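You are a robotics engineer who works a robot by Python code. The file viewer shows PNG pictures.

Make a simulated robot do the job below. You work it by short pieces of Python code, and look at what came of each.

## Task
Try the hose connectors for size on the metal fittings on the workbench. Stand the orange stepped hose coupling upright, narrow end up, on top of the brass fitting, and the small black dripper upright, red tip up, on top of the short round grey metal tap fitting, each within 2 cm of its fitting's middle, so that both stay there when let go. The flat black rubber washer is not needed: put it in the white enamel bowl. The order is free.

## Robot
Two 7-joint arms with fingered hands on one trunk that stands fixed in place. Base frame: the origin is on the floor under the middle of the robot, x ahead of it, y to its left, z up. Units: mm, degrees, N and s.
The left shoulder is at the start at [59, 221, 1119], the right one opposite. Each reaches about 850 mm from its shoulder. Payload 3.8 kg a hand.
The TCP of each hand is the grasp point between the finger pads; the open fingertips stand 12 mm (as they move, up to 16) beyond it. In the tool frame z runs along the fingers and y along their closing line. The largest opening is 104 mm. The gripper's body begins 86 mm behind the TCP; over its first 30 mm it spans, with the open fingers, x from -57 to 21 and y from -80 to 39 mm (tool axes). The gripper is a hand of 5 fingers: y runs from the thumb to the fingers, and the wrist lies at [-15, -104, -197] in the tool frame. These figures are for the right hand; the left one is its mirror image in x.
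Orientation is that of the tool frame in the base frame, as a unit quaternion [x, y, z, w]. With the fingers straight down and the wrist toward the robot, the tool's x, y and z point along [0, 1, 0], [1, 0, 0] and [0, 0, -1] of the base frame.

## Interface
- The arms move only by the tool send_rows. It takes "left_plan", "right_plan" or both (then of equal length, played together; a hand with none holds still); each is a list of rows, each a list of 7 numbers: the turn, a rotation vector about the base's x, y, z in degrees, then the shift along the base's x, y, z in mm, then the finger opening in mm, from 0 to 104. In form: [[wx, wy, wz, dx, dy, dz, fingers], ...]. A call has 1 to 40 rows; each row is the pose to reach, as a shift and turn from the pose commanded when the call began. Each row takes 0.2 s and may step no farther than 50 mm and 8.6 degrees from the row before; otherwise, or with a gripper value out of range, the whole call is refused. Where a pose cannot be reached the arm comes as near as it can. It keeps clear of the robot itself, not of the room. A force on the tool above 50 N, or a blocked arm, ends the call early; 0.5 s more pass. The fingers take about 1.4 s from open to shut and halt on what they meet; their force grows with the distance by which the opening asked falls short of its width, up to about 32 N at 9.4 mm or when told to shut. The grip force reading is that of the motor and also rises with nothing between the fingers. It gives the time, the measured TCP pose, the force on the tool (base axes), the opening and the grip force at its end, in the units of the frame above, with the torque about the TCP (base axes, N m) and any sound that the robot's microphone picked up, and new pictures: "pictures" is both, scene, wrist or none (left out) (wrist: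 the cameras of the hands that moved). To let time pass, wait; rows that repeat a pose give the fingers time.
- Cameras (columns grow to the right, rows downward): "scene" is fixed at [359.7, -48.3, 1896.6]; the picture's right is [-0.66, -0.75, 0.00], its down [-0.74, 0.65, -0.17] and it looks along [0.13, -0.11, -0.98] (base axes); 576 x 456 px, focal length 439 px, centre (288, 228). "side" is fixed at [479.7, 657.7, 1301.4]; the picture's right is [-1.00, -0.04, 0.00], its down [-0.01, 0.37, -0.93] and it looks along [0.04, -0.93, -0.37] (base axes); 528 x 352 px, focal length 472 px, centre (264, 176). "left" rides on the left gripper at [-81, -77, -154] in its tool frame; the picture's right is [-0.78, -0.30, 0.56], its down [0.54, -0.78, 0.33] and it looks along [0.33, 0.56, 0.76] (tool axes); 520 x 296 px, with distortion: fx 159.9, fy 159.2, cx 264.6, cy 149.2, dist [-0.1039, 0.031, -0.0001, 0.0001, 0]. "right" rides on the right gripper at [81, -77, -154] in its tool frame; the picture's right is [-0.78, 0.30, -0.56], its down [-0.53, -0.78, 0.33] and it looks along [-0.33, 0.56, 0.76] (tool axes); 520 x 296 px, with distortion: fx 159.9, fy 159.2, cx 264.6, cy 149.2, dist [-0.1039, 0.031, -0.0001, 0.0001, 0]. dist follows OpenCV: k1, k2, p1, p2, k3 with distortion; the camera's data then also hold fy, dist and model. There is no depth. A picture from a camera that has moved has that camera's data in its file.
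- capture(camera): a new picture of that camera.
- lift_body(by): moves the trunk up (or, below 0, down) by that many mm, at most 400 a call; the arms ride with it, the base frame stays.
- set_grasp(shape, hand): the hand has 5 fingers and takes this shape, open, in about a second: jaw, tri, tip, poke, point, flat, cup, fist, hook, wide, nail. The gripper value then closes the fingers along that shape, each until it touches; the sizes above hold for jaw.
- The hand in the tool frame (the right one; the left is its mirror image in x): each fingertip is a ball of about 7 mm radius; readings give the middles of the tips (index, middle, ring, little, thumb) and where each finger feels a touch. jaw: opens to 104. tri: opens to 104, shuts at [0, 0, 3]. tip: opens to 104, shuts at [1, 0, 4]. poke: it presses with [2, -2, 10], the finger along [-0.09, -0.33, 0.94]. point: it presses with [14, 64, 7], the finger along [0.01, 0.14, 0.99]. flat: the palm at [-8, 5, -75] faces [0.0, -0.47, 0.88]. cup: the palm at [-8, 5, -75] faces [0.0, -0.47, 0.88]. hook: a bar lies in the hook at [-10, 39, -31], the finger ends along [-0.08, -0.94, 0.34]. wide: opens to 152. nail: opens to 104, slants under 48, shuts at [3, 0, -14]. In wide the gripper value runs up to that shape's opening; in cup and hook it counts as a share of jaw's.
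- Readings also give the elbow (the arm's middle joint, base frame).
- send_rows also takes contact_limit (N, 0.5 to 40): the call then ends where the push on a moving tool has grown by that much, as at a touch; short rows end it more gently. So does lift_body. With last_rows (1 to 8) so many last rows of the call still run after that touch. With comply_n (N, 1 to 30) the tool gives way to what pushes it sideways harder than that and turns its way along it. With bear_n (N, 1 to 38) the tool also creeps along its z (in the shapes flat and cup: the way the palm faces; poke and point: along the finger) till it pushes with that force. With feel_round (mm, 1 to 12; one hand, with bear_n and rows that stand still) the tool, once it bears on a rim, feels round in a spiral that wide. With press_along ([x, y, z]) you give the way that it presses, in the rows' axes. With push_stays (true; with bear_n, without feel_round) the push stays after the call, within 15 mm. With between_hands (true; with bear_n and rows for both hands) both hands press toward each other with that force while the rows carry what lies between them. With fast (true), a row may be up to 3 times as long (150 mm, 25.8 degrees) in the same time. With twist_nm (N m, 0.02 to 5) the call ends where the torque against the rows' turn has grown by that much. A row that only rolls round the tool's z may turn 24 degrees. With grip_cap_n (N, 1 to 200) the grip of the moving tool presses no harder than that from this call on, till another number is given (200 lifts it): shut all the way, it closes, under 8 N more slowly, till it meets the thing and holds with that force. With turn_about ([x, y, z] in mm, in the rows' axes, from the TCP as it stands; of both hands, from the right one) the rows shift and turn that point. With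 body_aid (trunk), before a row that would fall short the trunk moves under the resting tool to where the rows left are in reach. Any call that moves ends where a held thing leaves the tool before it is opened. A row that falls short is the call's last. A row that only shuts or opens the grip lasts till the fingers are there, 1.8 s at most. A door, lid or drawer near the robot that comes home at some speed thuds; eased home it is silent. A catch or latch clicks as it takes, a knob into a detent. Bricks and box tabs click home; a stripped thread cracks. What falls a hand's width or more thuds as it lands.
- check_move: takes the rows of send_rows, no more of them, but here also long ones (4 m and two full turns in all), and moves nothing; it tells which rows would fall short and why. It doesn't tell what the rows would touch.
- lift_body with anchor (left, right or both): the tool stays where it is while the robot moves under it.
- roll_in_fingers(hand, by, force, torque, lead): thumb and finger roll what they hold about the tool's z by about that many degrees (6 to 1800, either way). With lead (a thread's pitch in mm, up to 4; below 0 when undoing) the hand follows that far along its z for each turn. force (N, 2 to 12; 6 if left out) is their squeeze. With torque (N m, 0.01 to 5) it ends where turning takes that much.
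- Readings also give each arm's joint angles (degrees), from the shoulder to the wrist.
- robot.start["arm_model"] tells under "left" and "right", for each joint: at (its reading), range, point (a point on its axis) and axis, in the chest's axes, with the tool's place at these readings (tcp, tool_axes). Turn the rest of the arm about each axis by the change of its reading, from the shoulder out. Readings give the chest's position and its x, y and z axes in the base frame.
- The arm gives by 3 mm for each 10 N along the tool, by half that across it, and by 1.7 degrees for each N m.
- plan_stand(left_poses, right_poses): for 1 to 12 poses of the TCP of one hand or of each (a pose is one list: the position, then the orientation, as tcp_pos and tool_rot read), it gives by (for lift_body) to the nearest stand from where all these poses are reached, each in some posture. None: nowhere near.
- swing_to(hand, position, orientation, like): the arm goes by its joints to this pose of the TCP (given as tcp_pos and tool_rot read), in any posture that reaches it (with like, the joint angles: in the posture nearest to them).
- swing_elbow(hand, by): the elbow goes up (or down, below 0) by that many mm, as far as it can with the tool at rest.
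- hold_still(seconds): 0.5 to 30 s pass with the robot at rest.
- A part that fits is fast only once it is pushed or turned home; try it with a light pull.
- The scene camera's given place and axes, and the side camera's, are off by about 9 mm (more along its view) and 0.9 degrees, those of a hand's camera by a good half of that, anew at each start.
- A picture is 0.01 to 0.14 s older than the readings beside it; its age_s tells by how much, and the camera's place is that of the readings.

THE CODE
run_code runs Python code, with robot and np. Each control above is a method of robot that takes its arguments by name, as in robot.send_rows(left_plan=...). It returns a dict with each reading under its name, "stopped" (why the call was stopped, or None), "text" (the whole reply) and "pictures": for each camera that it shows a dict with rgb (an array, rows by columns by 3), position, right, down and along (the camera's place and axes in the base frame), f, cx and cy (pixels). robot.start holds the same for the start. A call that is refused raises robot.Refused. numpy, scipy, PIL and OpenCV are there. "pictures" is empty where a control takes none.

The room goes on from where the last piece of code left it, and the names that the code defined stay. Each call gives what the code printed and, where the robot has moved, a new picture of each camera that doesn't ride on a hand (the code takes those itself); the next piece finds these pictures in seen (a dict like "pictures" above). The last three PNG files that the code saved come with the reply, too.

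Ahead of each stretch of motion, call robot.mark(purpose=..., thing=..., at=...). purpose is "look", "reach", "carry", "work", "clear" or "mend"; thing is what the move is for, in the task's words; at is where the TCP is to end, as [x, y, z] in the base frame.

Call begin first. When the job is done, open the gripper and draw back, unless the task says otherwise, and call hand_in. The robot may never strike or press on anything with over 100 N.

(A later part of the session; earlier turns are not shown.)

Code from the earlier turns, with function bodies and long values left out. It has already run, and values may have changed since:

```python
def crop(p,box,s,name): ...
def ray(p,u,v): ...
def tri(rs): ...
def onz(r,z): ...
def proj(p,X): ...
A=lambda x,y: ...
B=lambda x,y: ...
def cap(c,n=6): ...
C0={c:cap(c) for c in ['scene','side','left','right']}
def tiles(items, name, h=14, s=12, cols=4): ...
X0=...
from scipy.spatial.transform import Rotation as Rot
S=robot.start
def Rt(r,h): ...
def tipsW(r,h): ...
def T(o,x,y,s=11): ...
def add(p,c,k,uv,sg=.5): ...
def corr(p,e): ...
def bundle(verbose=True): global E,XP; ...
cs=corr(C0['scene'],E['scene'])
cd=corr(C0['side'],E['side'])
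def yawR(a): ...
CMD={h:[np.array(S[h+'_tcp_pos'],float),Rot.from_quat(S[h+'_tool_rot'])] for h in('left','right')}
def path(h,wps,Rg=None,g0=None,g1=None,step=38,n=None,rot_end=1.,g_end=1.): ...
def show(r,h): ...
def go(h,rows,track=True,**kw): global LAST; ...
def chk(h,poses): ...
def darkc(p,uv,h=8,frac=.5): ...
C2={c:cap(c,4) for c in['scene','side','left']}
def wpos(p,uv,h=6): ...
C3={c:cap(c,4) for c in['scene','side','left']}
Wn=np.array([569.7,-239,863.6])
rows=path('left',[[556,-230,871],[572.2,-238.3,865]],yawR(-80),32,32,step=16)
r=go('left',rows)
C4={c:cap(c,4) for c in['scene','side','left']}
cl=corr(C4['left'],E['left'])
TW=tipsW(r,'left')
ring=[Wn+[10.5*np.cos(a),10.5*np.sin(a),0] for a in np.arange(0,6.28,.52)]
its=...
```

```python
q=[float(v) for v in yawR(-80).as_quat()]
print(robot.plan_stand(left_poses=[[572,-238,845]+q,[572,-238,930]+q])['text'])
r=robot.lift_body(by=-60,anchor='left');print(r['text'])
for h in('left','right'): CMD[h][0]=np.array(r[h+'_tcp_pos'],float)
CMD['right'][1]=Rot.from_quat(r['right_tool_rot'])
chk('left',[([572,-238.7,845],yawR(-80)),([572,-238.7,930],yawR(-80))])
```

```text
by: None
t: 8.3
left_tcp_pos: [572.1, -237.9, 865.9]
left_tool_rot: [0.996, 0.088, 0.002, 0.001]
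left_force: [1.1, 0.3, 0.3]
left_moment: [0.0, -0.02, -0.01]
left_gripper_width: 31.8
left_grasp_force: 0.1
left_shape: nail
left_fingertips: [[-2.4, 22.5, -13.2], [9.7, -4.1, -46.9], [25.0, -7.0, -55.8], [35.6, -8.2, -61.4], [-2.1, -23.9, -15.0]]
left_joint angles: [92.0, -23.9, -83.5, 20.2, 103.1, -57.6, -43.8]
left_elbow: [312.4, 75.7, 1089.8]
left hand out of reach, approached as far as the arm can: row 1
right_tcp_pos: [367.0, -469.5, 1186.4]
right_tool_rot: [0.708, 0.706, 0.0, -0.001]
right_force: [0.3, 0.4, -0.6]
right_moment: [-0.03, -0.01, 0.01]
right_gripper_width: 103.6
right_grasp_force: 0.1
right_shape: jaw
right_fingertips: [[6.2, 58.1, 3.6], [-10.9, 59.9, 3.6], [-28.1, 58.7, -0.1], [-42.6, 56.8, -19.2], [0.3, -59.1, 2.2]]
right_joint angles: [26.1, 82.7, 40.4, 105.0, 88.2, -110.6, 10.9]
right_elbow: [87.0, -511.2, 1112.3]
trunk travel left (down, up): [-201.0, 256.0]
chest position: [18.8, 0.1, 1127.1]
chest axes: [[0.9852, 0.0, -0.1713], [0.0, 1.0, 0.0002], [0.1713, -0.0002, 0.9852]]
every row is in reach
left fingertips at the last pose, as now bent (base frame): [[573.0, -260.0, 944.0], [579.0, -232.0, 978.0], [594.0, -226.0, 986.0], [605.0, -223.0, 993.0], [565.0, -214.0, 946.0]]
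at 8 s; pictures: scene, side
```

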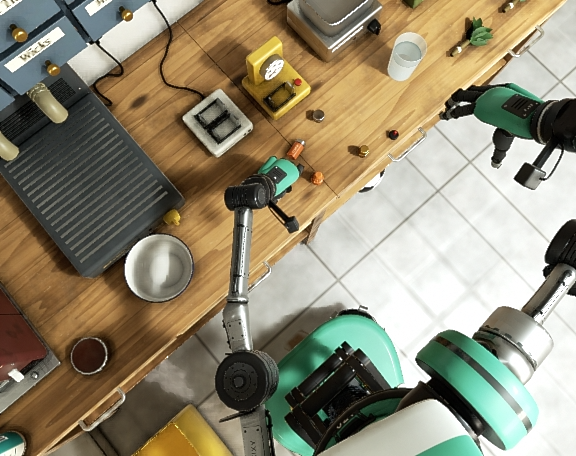

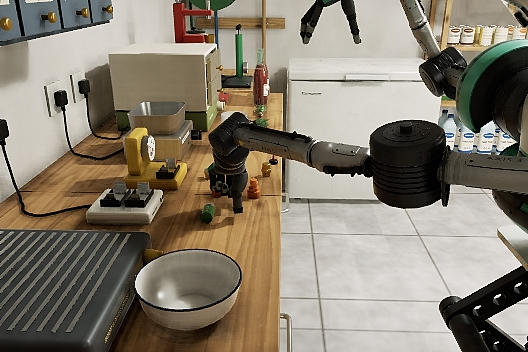

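```python
CMD['left'][0]=np.array([572.2,-238.1,865.5])
rows=path('left',[[571.6,-239,860]],yawR(-68),32,32,n=3)
print(robot.check_move(left_plan=rows+[rows[-1][:5]+[-20,32]])['text'])
robot.mark(purpose='reach',thing='flat black rubber washer',at=[572,-239,855])
r=go('left',rows,contact_limit=4)
r=go('left',[[0,0,0,0,0,0,32]]*4,bear_n=3)
p=cap('left',3);crop(p,(215,130,315,230),8,'a.png')
```

```text
every row is in reach
left fingertips at the last pose, as now bent (base frame): [[577.0, -259.0, 860.0], [577.0, -230.0, 894.0], [591.0, -221.0, 902.0], [601.0, -216.0, 909.0], [560.0, -216.0, 862.0]]
t: 9.4
left_tcp_pos: [571.1, -237.7, 860.0]
left_tool_rot: [0.981, 0.193, 0.002, -0.001]
left_force: [0.4, 0.3, 1.2]
left_moment: [0.02, 0.01, 0.05]
left_gripper_width: 31.8
left_grasp_force: 0.0
left_shape: nail
left_fingertips: [[-2.4, 22.5, -13.2], [9.7, -4.1, -46.9], [25.0, -7.0, -55.8], [35.6, -8.2, -61.4], [-2.1, -23.9, -15.0]]
left_joint angles: [94.1, -16.1, -93.6, 37.8, 98.9, -48.8, -18.2]
left_elbow: [330.4, 107.8, 1091.9]
right_tcp_pos: [366.9, -469.5, 1186.5]
right_tool_rot: [0.708, 0.706, 0.0, -0.001]
right_force: [-0.5, 0.4, 0.7]
right_moment: [0.01, -0.01, -0.03]
right_gripper_width: 103.6
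right_grasp_force: 0.0
right_shape: jaw
right_fingertips: [[6.2, 58.1, 3.6], [-10.9, 59.9, 3.6], [-28.1, 58.7, -0.1], [-42.6, 56.8, -19.2], [0.3, -59.1, 2.2]]
right_joint angles: [26.1, 82.8, 40.4, 104.9, 88.2, -110.6, 10.9]
right_elbow: [87.0, -511.2, 1112.3]
left joints allow a turn about the tool's z of: [10.0, -60.0]
trunk travel left (down, up): [-201.0, 256.0]
chest position: [18.8, 0.1, 1126.8]
chest axes: [[0.9852, 0.0, -0.1716], [0.0, 1.0, 0.0002], [0.1716, -0.0002, 0.9852]]
t: 10.6
left_tcp_pos: [570.1, -236.7, 856.2]
left_tool_rot: [0.982, 0.191, 0.0, -0.001]
left_force: [0.9, 0.5, 0.3]
left_mean force: [0.02, 0.04, -0.05]
left_moment: [-0.02, 0.01, -0.01]
left_gripper_width: 31.8
left_grasp_force: 0.1
left_shape: nail
left_fingertips: [[-2.4, 22.5, -13.2], [9.7, -4.1, -46.9], [25.0, -7.0, -55.8], [35.6, -8.2, -61.4], [-2.1, -23.9, -15.0]]
left_joint angles: [93.5, -16.4, -93.6, 37.2, 98.7, -48.5, -18.7]
left_elbow: [331.4, 109.8, 1086.7]
right_tcp_pos: [367.0, -469.5, 1186.4]
right_tool_rot: [0.708, 0.706, 0.0, -0.001]
right_force: [1.2, 0.7, 0.2]
right_mean force: [0.12, 0.18, 0.28]
right_moment: [0.01, 0.01, 0.02]
right_gripper_width: 103.6
right_grasp_force: 0.0
right_shape: jaw
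right_fingertips: [[6.2, 58.1, 3.6], [-10.9, 59.9, 3.6], [-28.1, 58.7, -0.1], [-42.6, 56.8, -19.2], [0.3, -59.1, 2.2]]
right_joint angles: [26.1, 82.8, 40.4, 104.9, 88.2, -110.6, 10.9]
right_elbow: [87.0, -511.2, 1112.3]
left joints allow a turn about the tool's z of: [10.0, -60.0]
trunk travel left (down, up): [-201.0, 256.0]
chest position: [18.9, 0.1, 1126.8]
chest axes: [[0.9852, 0.0, -0.1716], [0.0, 1.0, 0.0002], [0.1716, -0.0002, 0.9852]]
at 11 s; pictures: scene, side, a.png
```

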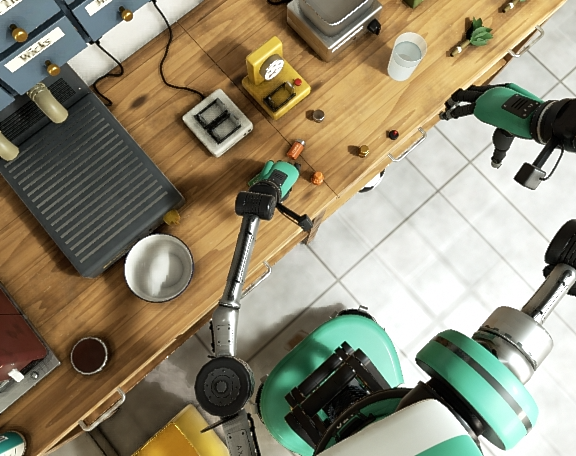

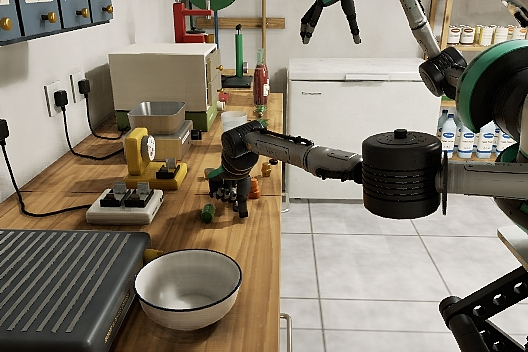

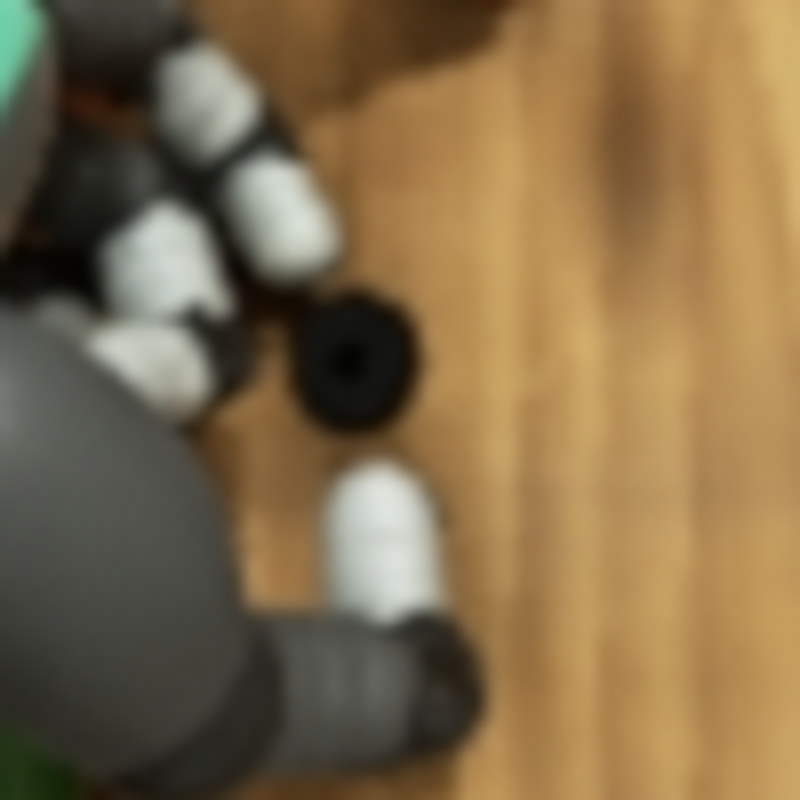

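```python
r=go('left',[[0,0,0,1,-1.5,0,32]]*7,bear_n=3)
p=cap('left',3);crop(p,(215,130,315,230),8,'a.png')
```

```text
t: 12.2
left_tcp_pos: [571.5, -239.2, 853.3]
left_tool_rot: [0.981, 0.193, 0.001, 0.001]
left_force: [0.3, -0.4, 3.1]
left_mean force: [0.49, -0.31, 2.58]
left_moment: [-0.05, -0.01, -0.02]
left_gripper_width: 32.1
left_grasp_force: 0.1
left_shape: nail
left_fingertips: [[-1.3, 23.6, -14.8], [9.7, -4.1, -46.9], [25.0, -7.0, -55.8], [35.6, -8.2, -61.4], [-2.1, -23.9, -15.0]]
left_touch: [[-6.4, 19.0, -7.3], -, -, -, [-2.1, -24.2, -8.0]]
left_joint angles: [93.1, -17.0, -93.3, 36.1, 98.7, -48.2, -19.3]
left_elbow: [330.0, 106.0, 1085.3]
right_tcp_pos: [366.8, -469.4, 1186.4]
right_tool_rot: [0.708, 0.706, 0.0, -0.001]
right_force: [0.1, -0.4, -0.1]
right_mean force: [-0.08, -0.17, -0.12]
right_moment: [0.04, 0.03, 0.0]
right_gripper_width: 103.6
right_grasp_force: 0.0
right_shape: jaw
right_fingertips: [[6.2, 58.1, 3.6], [-10.9, 59.9, 3.6], [-28.1, 58.7, -0.1], [-42.6, 56.8, -19.2], [0.3, -59.1, 2.2]]
right_joint angles: [26.1, 82.7, 40.4, 104.9, 88.2, -110.6, 10.9]
right_elbow: [87.0, -511.2, 1112.3]
left joints allow a turn about the tool's z of: [10.0, -50.0]
trunk travel left (down, up): [-201.0, 256.0]
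chest position: [18.6, 0.1, 1126.8]
chest axes: [[0.9852, 0.0, -0.1714], [0.0, 1.0, 0.0001], [0.1714, -0.0001, 0.9852]]
at 12 s; pictures: scene, side, a.png
```

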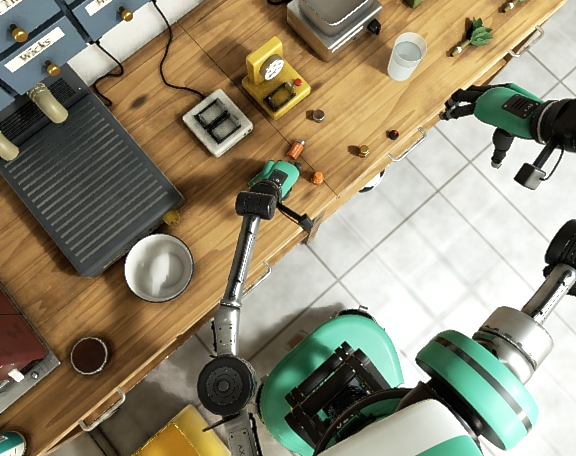

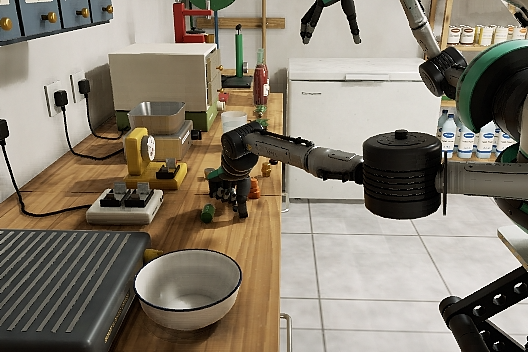

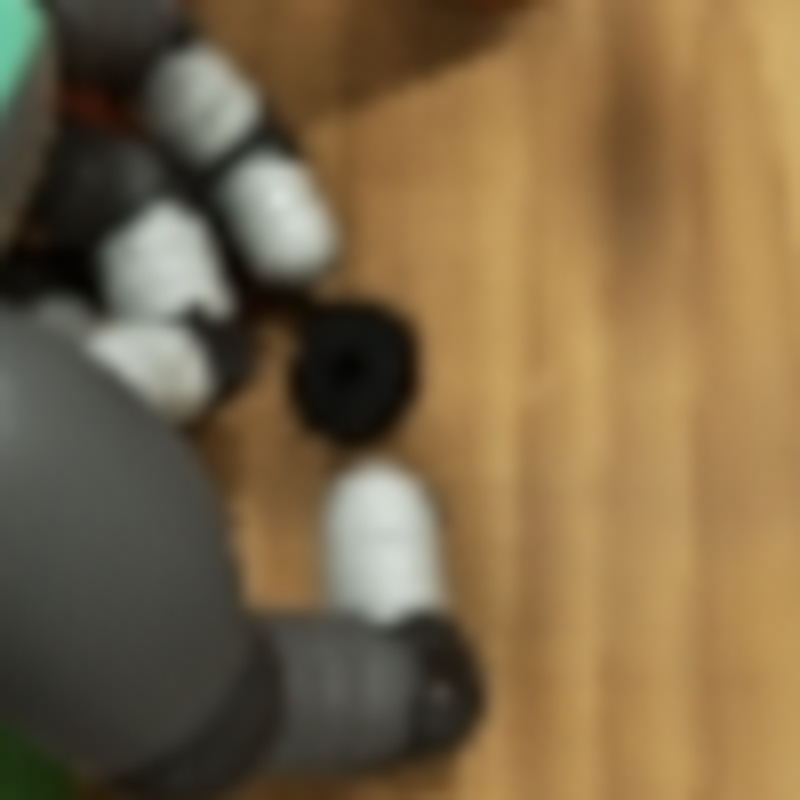

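```python
r=go('left',[[0,0,0,0,0,0,0]]*2,bear_n=3,grip_cap_n=5)
p=cap('left',3);crop(p,(215,130,315,230),8,'a.png')
```

```text
t: 13.1
left_tcp_pos: [572.0, -238.9, 853.3]
left_tool_rot: [0.981, 0.191, 0.001, 0.001]
left_force: [-0.4, -0.5, 3.4]
left_mean force: [0.18, -0.65, 3.07]
left_moment: [-0.03, 0.02, -0.02]
left_gripper_width: 17.7
left_grasp_force: 2.0
left_shape: nail
left_fingertips: [[-3.3, 14.0, -13.7], [9.7, -4.1, -46.9], [25.0, -7.0, -55.8], [35.6, -8.2, -61.4], [-1.9, -18.4, -15.2]]
left_touch: [[-5.0, 9.0, -9.3], -, -, -, [-2.0, -14.3, -9.7]]
left_joint angles: [93.0, -17.2, -93.2, 35.6, 98.8, -48.4, -19.8]
left_elbow: [329.5, 104.1, 1086.9]
right_tcp_pos: [366.7, -469.3, 1186.6]
right_tool_rot: [0.708, 0.706, 0.0, -0.001]
right_force: [-0.8, 0.4, -0.7]
right_mean force: [0.07, 0.0, 0.07]
right_moment: [-0.01, 0.02, -0.01]
right_gripper_width: 103.6
right_grasp_force: 0.0
right_shape: jaw
right_fingertips: [[6.2, 58.1, 3.6], [-10.9, 59.9, 3.6], [-28.1, 58.7, -0.1], [-42.6, 56.8, -19.2], [0.3, -59.1, 2.2]]
right_joint angles: [26.1, 82.8, 40.4, 104.9, 88.3, -110.6, 10.9]
right_elbow: [87.0, -511.2, 1112.3]
left joints allow a turn about the tool's z of: [10.0, -50.0]
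trunk travel left (down, up): [-201.0, 256.0]
chest position: [18.6, 0.2, 1126.8]
chest axes: [[0.9852, 0.0, -0.1713], [0.0, 1.0, 0.0001], [0.1713, -0.0001, 0.9852]]
at 13 s; pictures: scene, side, a.png
```

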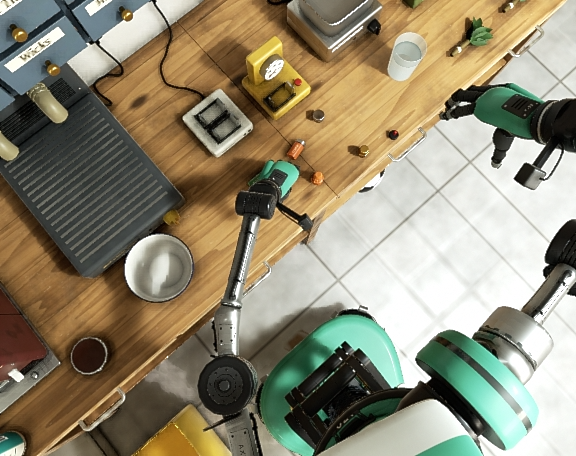

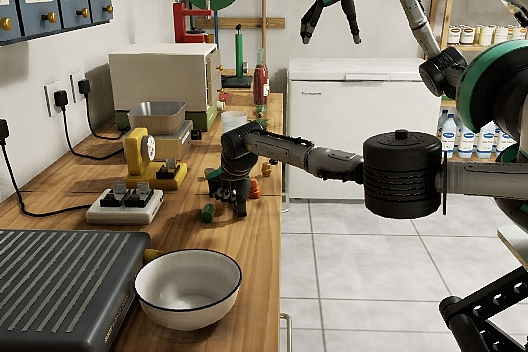

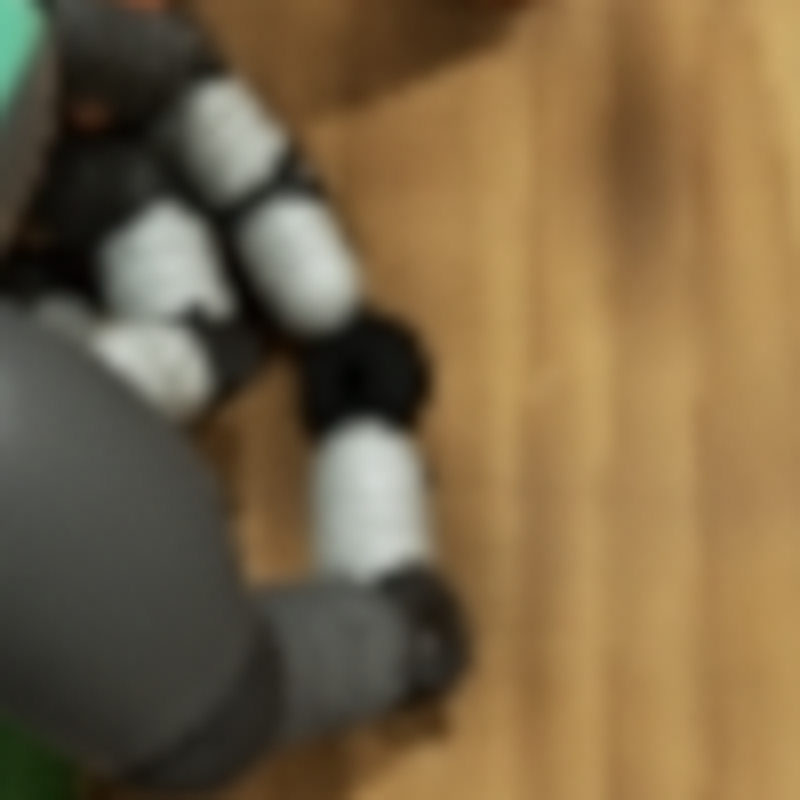

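```python
robot.mark(purpose='carry',thing='flat black rubber washer',at=[604,102,872])
r=go('left',[[0,0,0,0,0,z,0] for z in(1,6,14,22,30,38)])
p=cap('left',3);crop(p,(215,130,315,230),8,'a.png');crop(cap('side',3),(195,150,285,230),9,'b.png')
```

```text
t: 14.9
left_tcp_pos: [570.6, -238.8, 887.5]
left_tool_rot: [0.981, 0.191, 0.001, 0.0]
left_force: [-0.7, -0.7, -0.1]
left_moment: [-0.04, -0.02, 0.01]
left_gripper_width: 14.6
left_grasp_force: 4.8
left_shape: nail
left_fingertips: [[-3.1, 13.9, -12.8], [8.3, -3.2, -57.1], [25.8, -5.2, -64.0], [37.0, -5.3, -69.4], [-2.8, -16.7, -14.7]]
left_touch: [[-0.3, 8.9, -9.2], -, -, -, [-0.6, -11.2, -9.9]]
left_joint angles: [96.5, -15.9, -91.3, 38.6, 98.3, -51.3, -17.2]
left_elbow: [332.2, 113.8, 1101.8]
right_tcp_pos: [367.0, -469.6, 1186.4]
right_tool_rot: [0.708, 0.706, 0.0, -0.001]
right_force: [-0.3, -1.1, -0.5]
right_moment: [0.0, 0.01, 0.01]
right_gripper_width: 103.6
right_grasp_force: 0.0
right_shape: jaw
right_fingertips: [[6.2, 58.1, 3.6], [-10.9, 59.9, 3.6], [-28.1, 58.7, -0.1], [-42.6, 56.8, -19.2], [0.3, -59.1, 2.2]]
right_joint angles: [26.1, 82.8, 40.4, 104.9, 88.3, -110.6, 10.9]
right_elbow: [87.0, -511.2, 1112.3]
left joints allow a turn about the tool's z of: [10.0, -60.0]
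trunk travel left (down, up): [-201.0, 256.0]
chest position: [18.9, -0.0, 1126.8]
chest axes: [[0.9852, 0.0, -0.1717], [0.0, 1.0, 0.0003], [0.1717, -0.0003, 0.9852]]
at 15 s; pictures: scene, side, a.png, b.png
```

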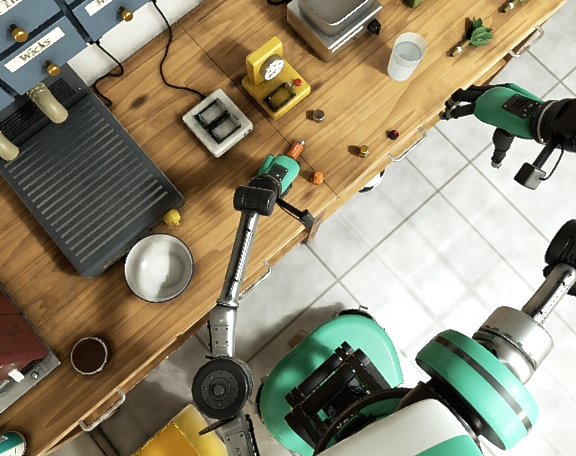

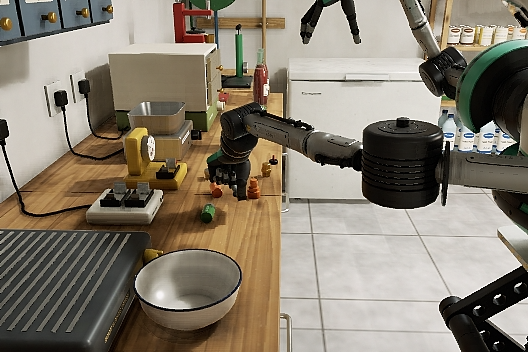

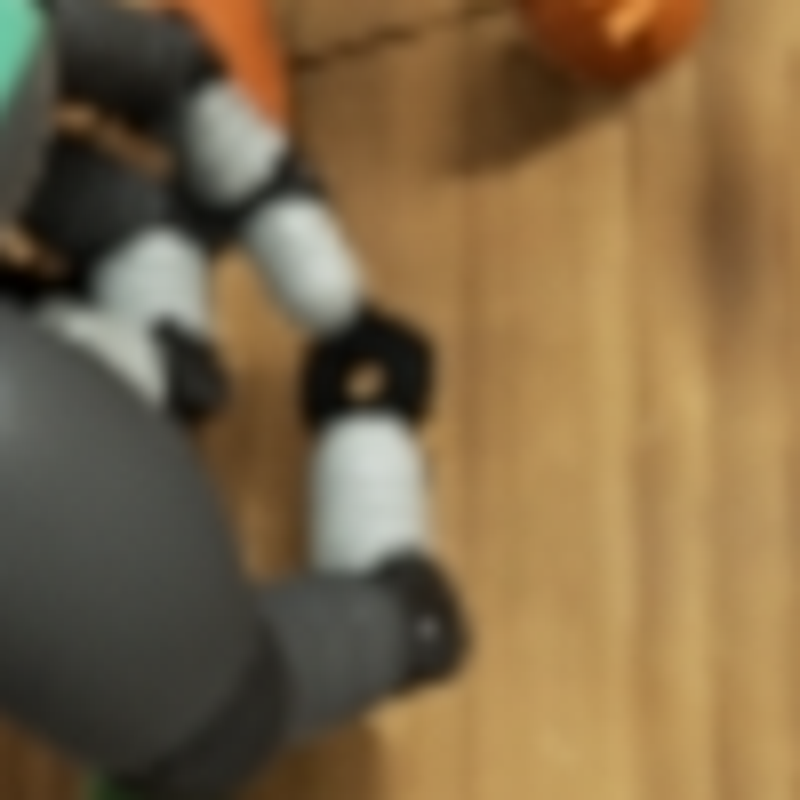

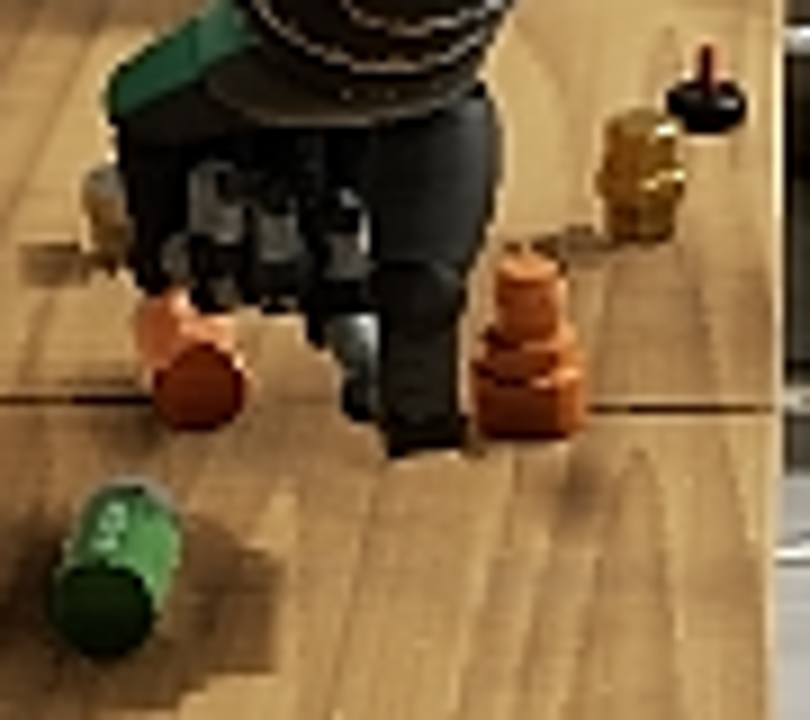

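```python
print('bowl floor',onz(ray(cs,110+447/8-.5,220+402/8-.5),865),'griddle edge',tri([ray(cs,184,203),ray(cd,148,234)]))
rows=path('left',[[572,-185,935],[585,-20,962],[598,85,950],[600,102,905]],yawR(-55),0,0,step=36)
print(len(rows),robot.check_move(left_plan=rows)['text'])
r=go('left',rows)
if r['stopped'] is None:
    r=go('left',[[0,0,0,0,0,-z,0] for z in(8,16,24,30,34)],contact_limit=2.5)
p=cap('left',3);crop(p,(165,90,365,290),4,'a.png');crop(cap('side',3),(110,200,270,340),6,'b.png')
```

```text
bowl floor [605.56300375 101.79721227 865.        ] griddle edge (array([692.44713895, -29.80948179, 914.17056884]), [np.float64(7.47942938461002), np.float64(7.479429384610062)])
16 every row is in reach
left fingertips at the last pose, as now bent (base frame): [[606.0, 88.0, 917.0], [605.0, 109.0, 961.0], [617.0, 120.0, 968.0], [627.0, 128.0, 974.0], [588.0, 114.0, 919.0]]
t: 18.6
left_tcp_pos: [600.3, 102.0, 903.5]
left_tool_rot: [0.954, 0.299, 0.001, 0.0]
left_force: [0.1, 0.6, 0.1]
left_moment: [-0.01, 0.01, -0.02]
left_gripper_width: 14.5
left_grasp_force: 5.2
left_shape: nail
left_fingertips: [[-3.3, 14.3, -13.9], [8.3, -3.2, -57.1], [25.8, -5.2, -64.0], [37.0, -5.3, -69.4], [-1.2, -16.6, -14.5]]
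left_touch: [[-0.8, 9.2, -7.9], -, -, -, [-1.5, -11.3, -9.1]]
left_joint angles: [98.9, 43.0, -91.7, 85.9, 98.6, -51.5, -15.5]
left_elbow: [291.2, 399.1, 1114.0]
right_tcp_pos: [367.1, -469.4, 1186.5]
right_tool_rot: [0.708, 0.706, 0.0, -0.001]
right_force: [1.1, -0.5, 0.0]
right_moment: [0.02, 0.01, 0.0]
right_gripper_width: 103.6
right_grasp_force: 0.0
right_shape: jaw
right_fingertips: [[6.2, 58.1, 3.6], [-10.9, 59.9, 3.6], [-28.1, 58.7, -0.1], [-42.6, 56.8, -19.2], [0.3, -59.1, 2.2]]
right_joint angles: [26.1, 82.7, 40.4, 105.0, 88.2, -110.6, 10.9]
right_elbow: [87.0, -511.2, 1112.3]
left joints allow a turn about the tool's z of: [70.0, -170.0]
trunk travel left (down, up): [-201.0, 256.0]
chest position: [18.8, 0.2, 1127.3]
chest axes: [[0.9853, 0.0, -0.1711], [0.0, 1.0, 0.0001], [0.1711, -0.0001, 0.9853]]
t: 20.5
left_tcp_pos: [601.3, 101.0, 868.8]
left_tool_rot: [0.954, 0.299, 0.002, 0.0]
left_force: [0.9, 0.3, -0.2]
left_moment: [-0.02, -0.01, -0.01]
left_gripper_width: 14.5
left_grasp_force: 4.6
left_shape: nail
left_fingertips: [[-3.3, 14.3, -13.9], [8.3, -3.2, -57.1], [25.8, -5.2, -64.0], [37.0, -5.3, -69.4], [-1.2, -16.6, -14.5]]
left_touch: [[0.4, 8.8, -8.1], -, -, -, [-0.9, -11.6, -8.9]]
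left_joint angles: [96.5, 42.4, -94.0, 85.2, 97.8, -47.6, -16.4]
left_elbow: [293.2, 396.6, 1103.1]
right_tcp_pos: [367.0, -469.4, 1186.5]
right_tool_rot: [0.708, 0.706, 0.0, -0.001]
right_force: [0.6, 0.3, -0.5]
right_moment: [-0.03, 0.02, 0.0]
right_gripper_width: 103.6
right_grasp_force: 0.1
right_shape: jaw
right_fingertips: [[6.2, 58.1, 3.6], [-10.9, 59.9, 3.6], [-28.1, 58.7, -0.1], [-42.6, 56.8, -19.2], [0.3, -59.1, 2.2]]
right_joint angles: [26.1, 82.7, 40.4, 104.9, 88.2, -110.6, 10.9]
right_elbow: [87.0, -511.2, 1112.3]
left joints allow a turn about the tool's z of: [70.0, -170.0]
trunk travel left (down, up): [-201.0, 256.0]
chest position: [18.9, 0.2, 1126.9]
chest axes: [[0.9852, 0.0, -0.1715], [0.0, 1.0, 0.0001], [0.1715, -0.0001, 0.9852]]
at 20 s; pictures: scene, side, a.png, b.png
```

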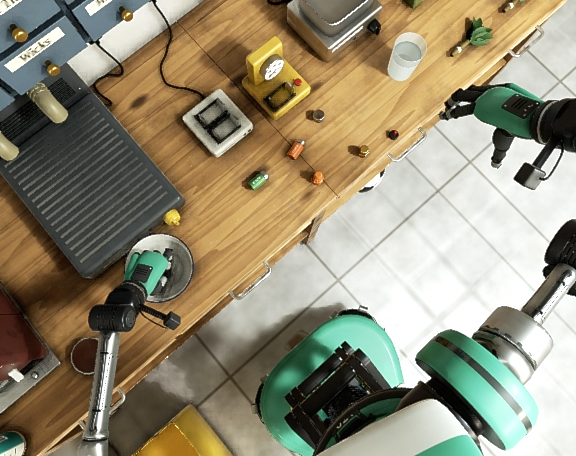

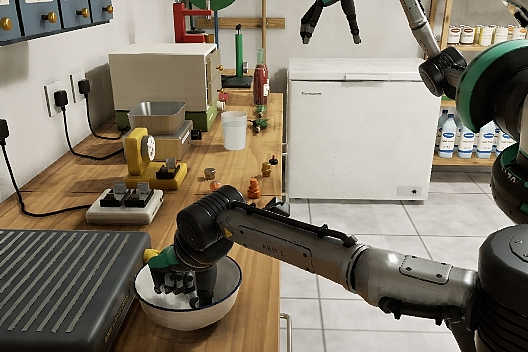

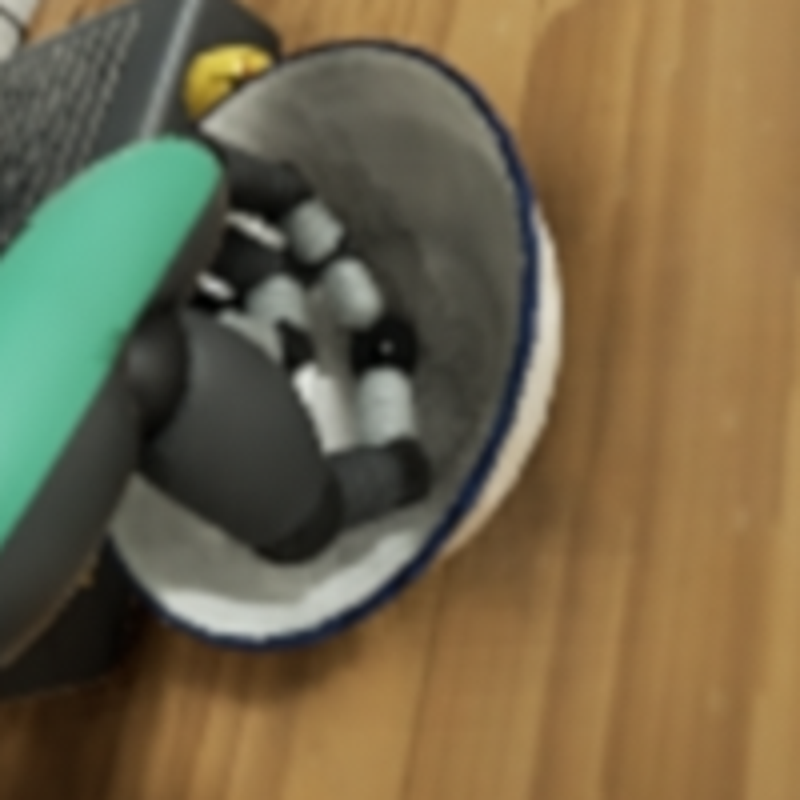

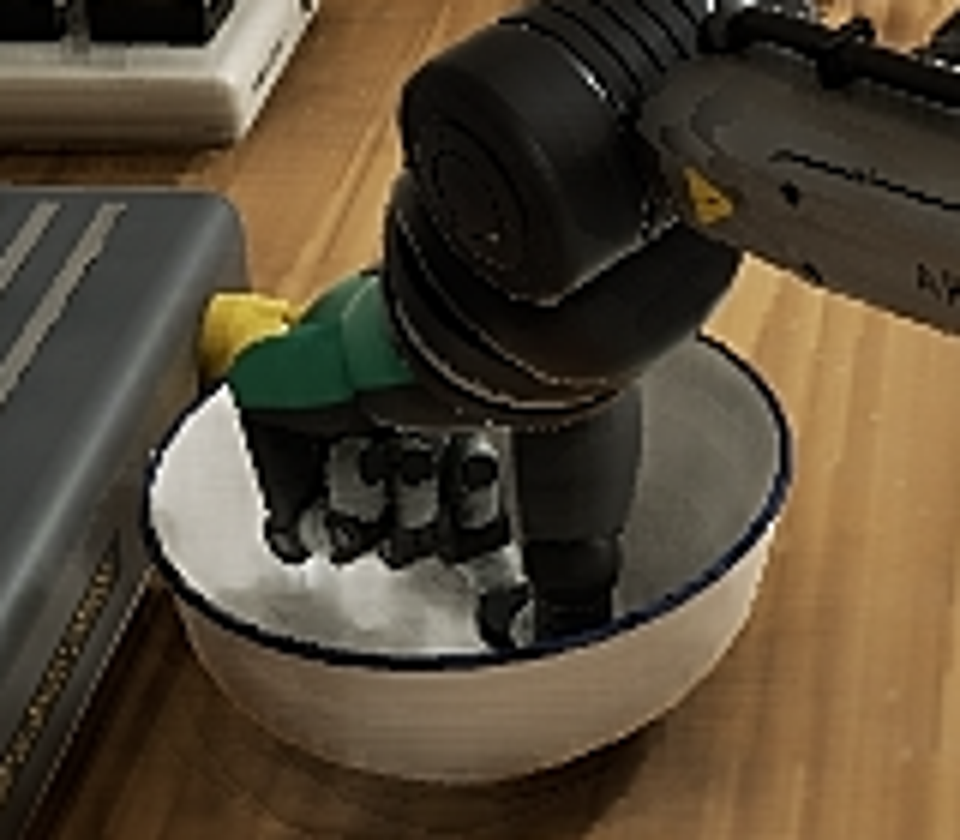

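```python
robot.mark(purpose='clear',thing='flat black rubber washer',at=[400,190,1010])
rows=[[0,0,0,0,0,0,33]]*2+path('left',[[598,103,945],[540,130,1000],[400,190,1010]],yawR(-45),33,33,step=40)
print(len(rows),robot.check_move(left_plan=rows)['text'])
r=go('left',rows)
C5={c:cap(c,4) for c in['scene','side']}
crop(C5['scene'],(110,220,210,320),6,'a.png')
its=[(C[c],proj(q,X0[k]),k,[]) for k in('drip','grey','brass','coup') for c,q in(('scene',cs),('side',cd)) for C in(C0,C5)]
tiles(its,'b.png',h=16,s=8,cols=4)
```

```text
14 every row is in reach
left fingertips at the last pose, as now bent (base frame): [[408.0, 178.0, 1023.0], [404.0, 198.0, 1066.0], [414.0, 211.0, 1073.0], [422.0, 220.0, 1079.0], [386.0, 200.0, 1023.0]]
t: 24.6
left_tcp_pos: [396.9, 191.0, 1009.8]
left_tool_rot: [0.924, 0.382, 0.003, 0.0]
left_force: [-0.8, -0.5, -0.6]
left_moment: [-0.05, 0.0, -0.03]
left_gripper_width: 32.6
left_grasp_force: 0.0
left_shape: nail
left_fingertips: [[-1.4, 23.1, -13.5], [9.6, -4.1, -47.4], [25.2, -7.2, -54.5], [35.5, -7.6, -61.8], [-2.4, -24.3, -15.2]]
left_joint angles: [109.8, 84.3, -84.0, 134.9, 97.6, -63.9, 7.3]
left_elbow: [113.0, 510.2, 1137.7]
right_tcp_pos: [366.8, -469.3, 1186.6]
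right_tool_rot: [0.708, 0.706, 0.0, -0.001]
right_force: [-0.3, 0.8, -0.9]
right_moment: [-0.02, 0.01, -0.02]
right_gripper_width: 103.6
right_grasp_force: 0.0
right_shape: jaw
right_fingertips: [[6.2, 58.1, 3.6], [-10.9, 59.9, 3.6], [-28.1, 58.7, -0.1], [-42.6, 56.8, -19.2], [0.3, -59.1, 2.2]]
right_joint angles: [25.7, 81.6, 40.3, 105.6, 87.3, -110.6, 10.8]
right_elbow: [87.6, -514.0, 1109.1]
left joints allow a turn about the tool's z of: [190.0, -170.0]
trunk travel left (down, up): [-201.0, 256.0]
chest position: [18.1, -0.1, 1133.4]
chest axes: [[0.9864, 0.0, -0.1647], [0.0, 1.0, 0.0], [0.1647, 0.0, 0.9864]]
at 25 s; pictures: scene, side, a.png, b.png
```

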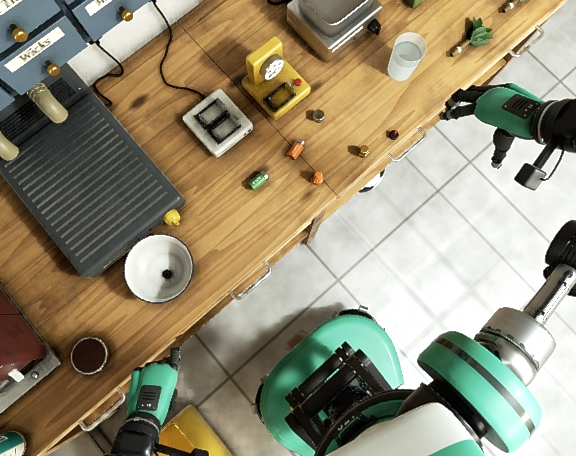

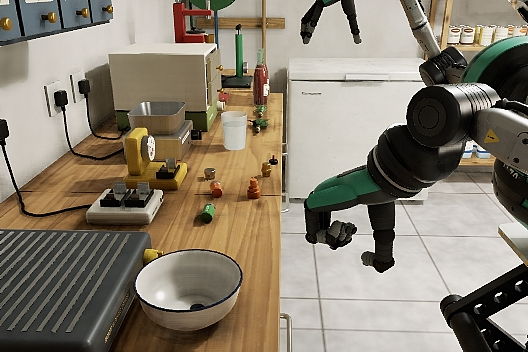

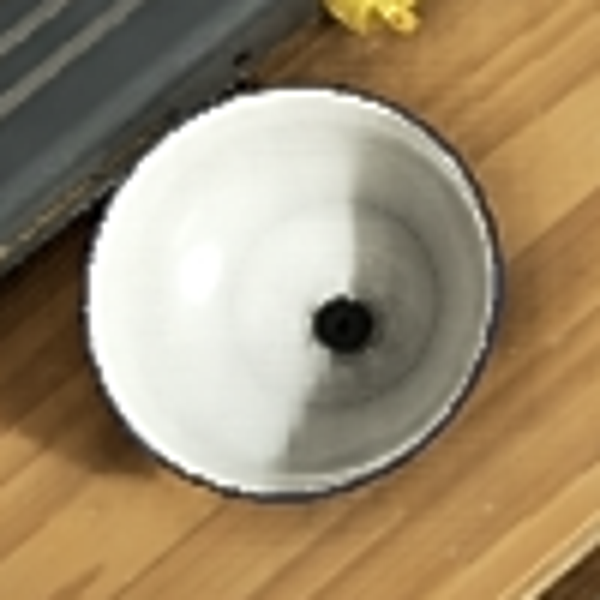

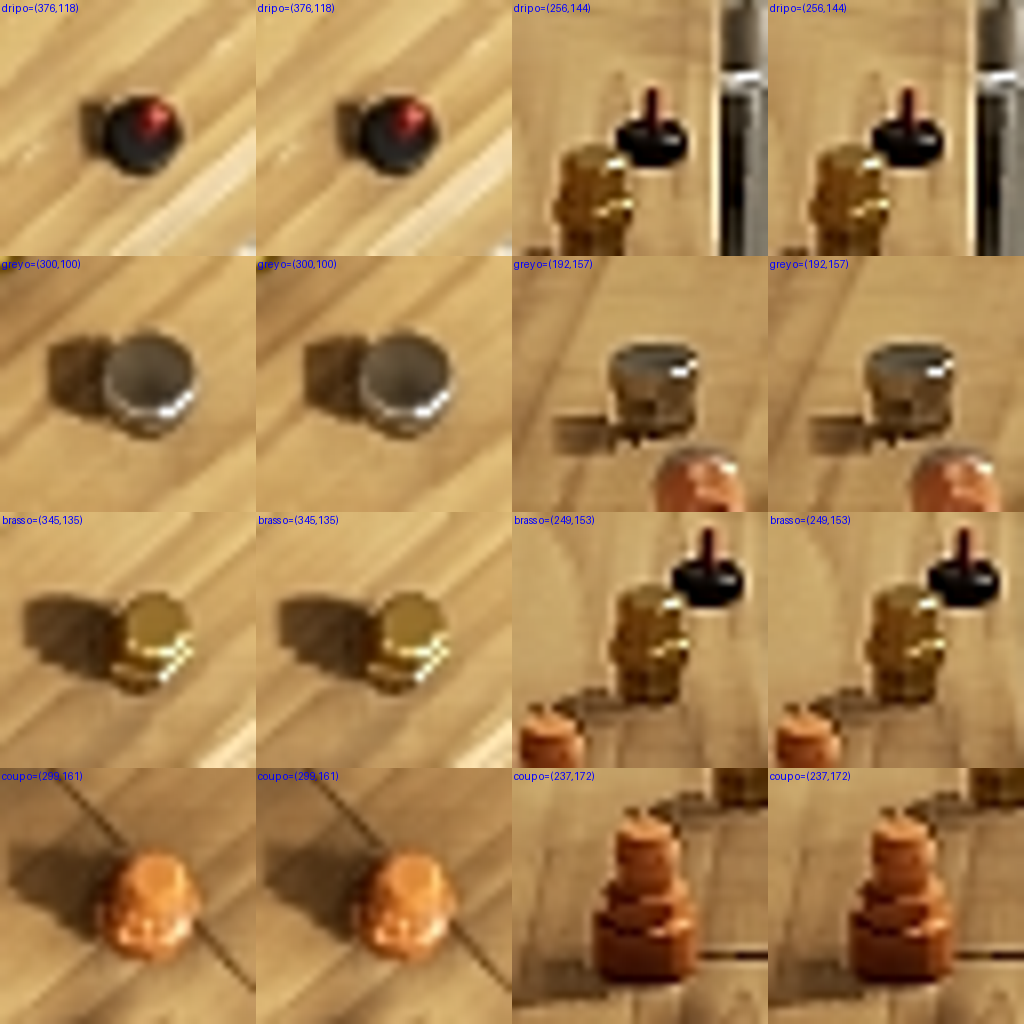

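```python
robot.mark(purpose='reach',thing='small black dripper',at=[500,-524,872])
r=robot.set_grasp(shape='tri',hand='right');print(r['right_fingertips'])
CMD['right']=[np.array([367.0,-469.6,1186.5]),Rot.from_quat(S['right_tool_rot'])]
rows=path('right',[[480,-516,990],[500,-523,912]],yawR(0),104,42,g_end=.8)
print(len(rows),robot.check_move(right_plan=rows)['text'])
r=go('right',rows)
C6={c:cap(c,4) for c in['scene','side','right']};r6=r
cr=corr(C6['right'],E['right']);TW=tipsW(r,'right')
def ringp(c,rad,n=12): return [np.array(c)+[rad*np.cos(a),rad*np.sin(a),0] for a in np.arange(n)*2*np.pi/n]
Dp=XP['drip']
its=[(C6[c],proj(q,Dp+[0,0,15]),'d '+c,[proj(q,x) for x in ringp([Dp[0],Dp[1],869],11.5)]+[proj(q,XP['dripTip'])]+[proj(q,TW[i]) for i in(0,1,4)]) for c,q in(('side',cd),('right',cr))]
tiles(its,'a.png',h=40,s=9,cols=2)
crop(C6['right'],(60,0,400,296),4,'b.png')
```

```text
[[8.1, 58.7, 3.5], [-9.4, 58.2, 3.7], [-25.4, -7.1, -52.0], [-35.9, -8.7, -55.6], [0.3, -59.1, 2.2]]
11 every row is in reach
right fingertips at the last pose, as now bent (base frame): [[558.0, -515.0, 911.0], [559.0, -532.0, 910.0], [493.0, -548.0, 966.0], [491.0, -559.0, 969.0], [441.0, -523.0, 912.0]]
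t: 28.3
left_tcp_pos: [397.1, 190.9, 1009.9]
left_tool_rot: [0.925, 0.381, 0.001, 0.0]
left_force: [-0.3, 0.3, 0.5]
left_moment: [0.01, 0.01, 0.02]
left_gripper_width: 32.6
left_grasp_force: 0.0
left_shape: nail
left_fingertips: [[-1.4, 23.1, -13.5], [9.6, -4.1, -47.4], [25.2, -7.2, -54.5], [35.5, -7.6, -61.8], [-2.4, -24.3, -15.2]]
left_joint angles: [109.6, 84.2, -84.1, 134.8, 97.6, -63.8, 7.2]
left_elbow: [113.1, 507.9, 1141.5]
right_tcp_pos: [498.8, -522.3, 913.6]
right_tool_rot: [0.708, 0.706, -0.001, -0.002]
right_force: [-0.4, -0.5, 0.6]
right_moment: [0.0, 0.02, -0.05]
right_gripper_width: 40.3
right_grasp_force: 0.1
right_shape: tri
right_fingertips: [[9.1, 27.7, 4.0], [-7.9, 27.8, 4.2], [-25.5, -7.3, -54.7], [-36.3, -8.2, -62.1], [-0.3, -28.2, 3.6]]
right_joint angles: [11.9, 61.3, 20.4, 95.4, 64.4, -76.1, -5.0]
right_elbow: [91.5, -482.2, 995.9]
right joints allow a turn about the tool's z of: [90.0, -90.0]
trunk travel left (down, up): [-206.0, 251.0]
chest position: [17.2, -0.5, 1133.9]
chest axes: [[0.9865, 0.0, -0.1636], [0.0, 1.0, 0.0], [0.1636, 0.0, 0.9865]]
at 28 s; pictures: scene, side, a.png, b.png
```

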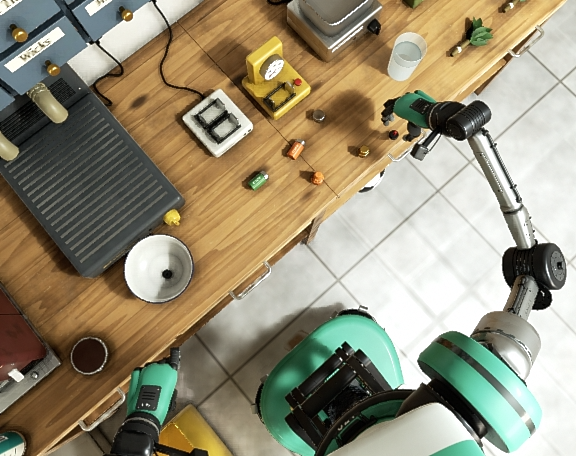

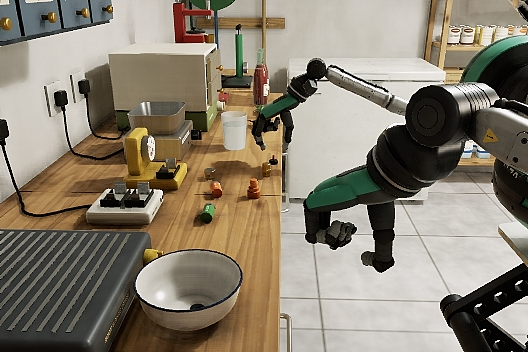

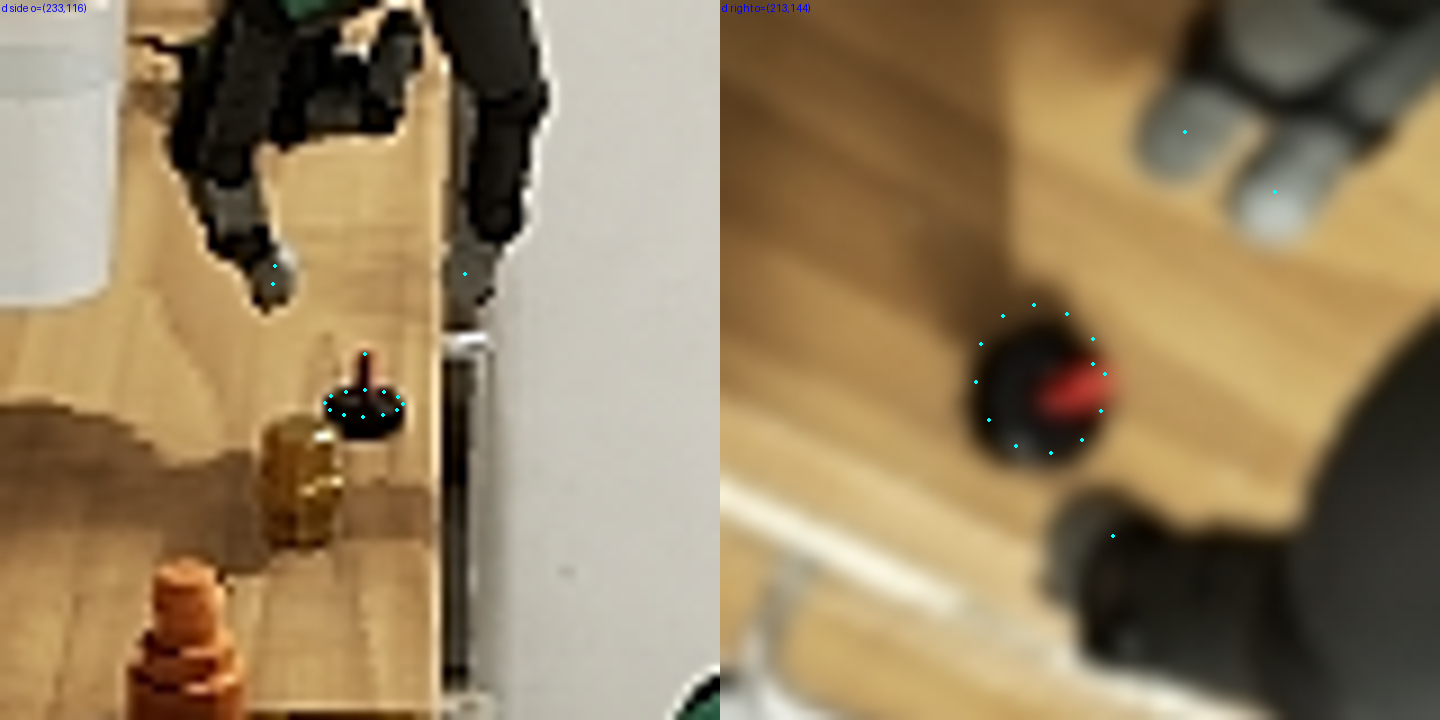

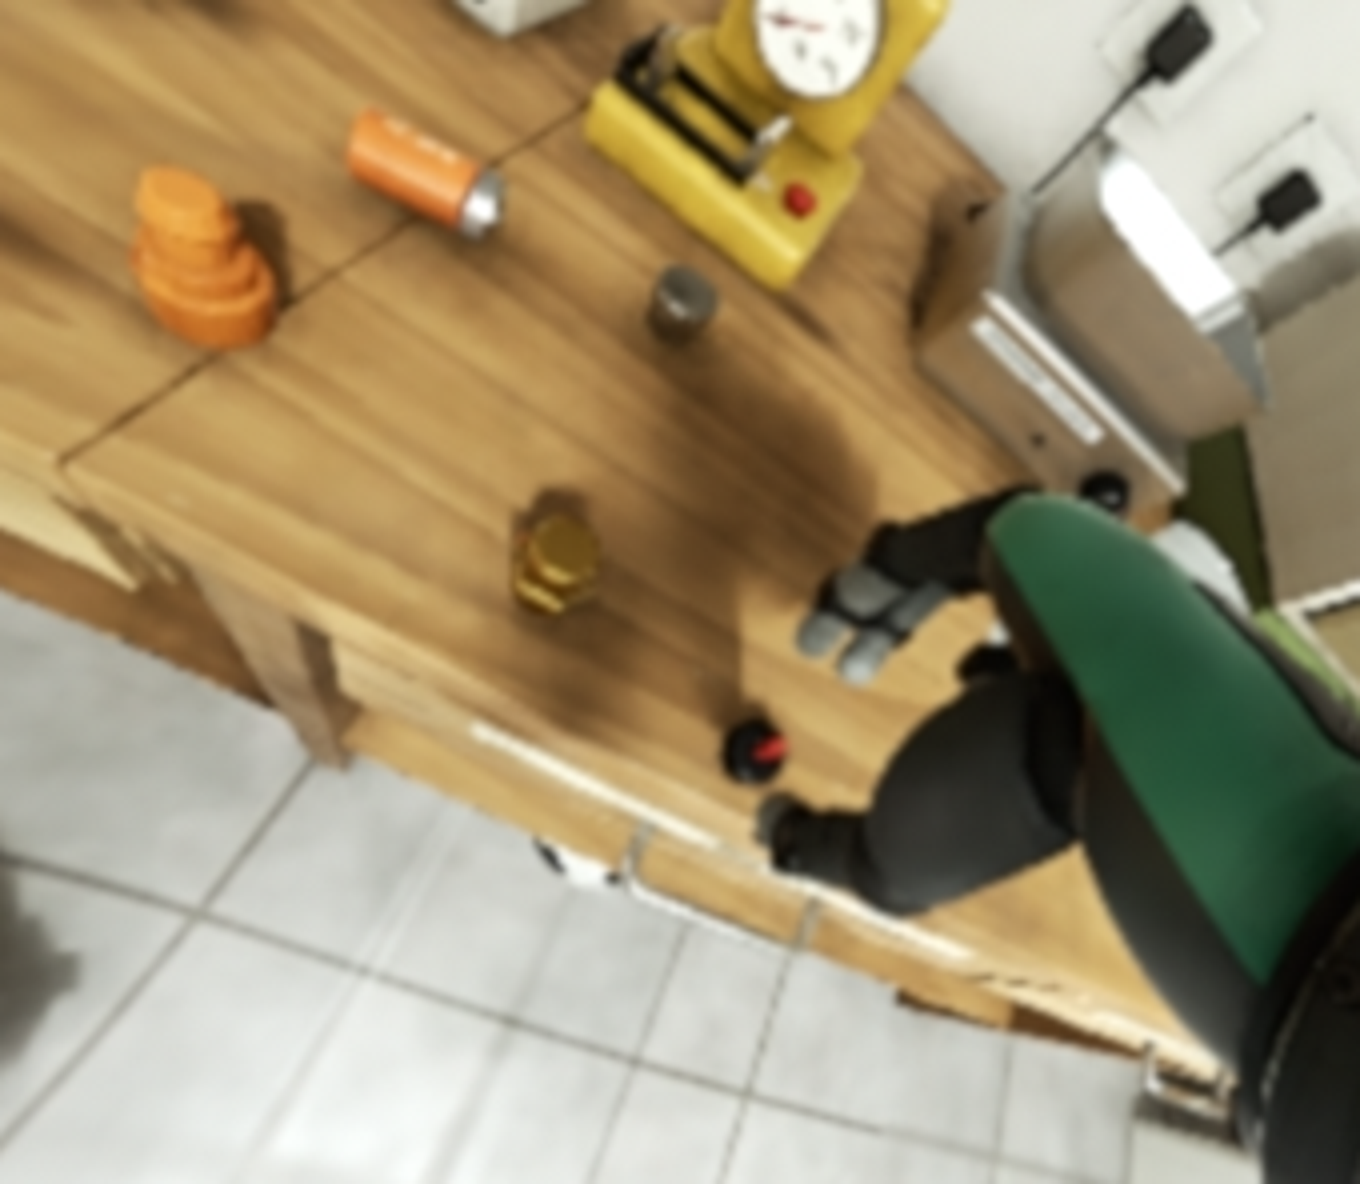

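```python
pr=C6['right']
Xs={'brassTop':XP['brassTop'],'greyTop':XP['greyTop'],'coupTop':XP['coupTop'],'drip':XP['drip']}
its=[(pr,proj(cr,X),k,[proj(cr,X)]) for k,X in Xs.items()]
tiles(its,'a.png',h=18,s=16,cols=2)
q=dict(pr);q['rgb']=(255*(pr['rgb']/255.)**.45).astype(np.uint8)
q2=dict(C6['side']);q2['rgb']=(255*(C6['side']['rgb']/255.)**.45).astype(np.uint8)
tiles([(q,proj(cr,Dp),'d',[]),(q2,proj(cd,Dp),'d',[])],'b.png',h=14,s=22,cols=2)
```

```text
at 28 s; pictures: a.png, b.png
```

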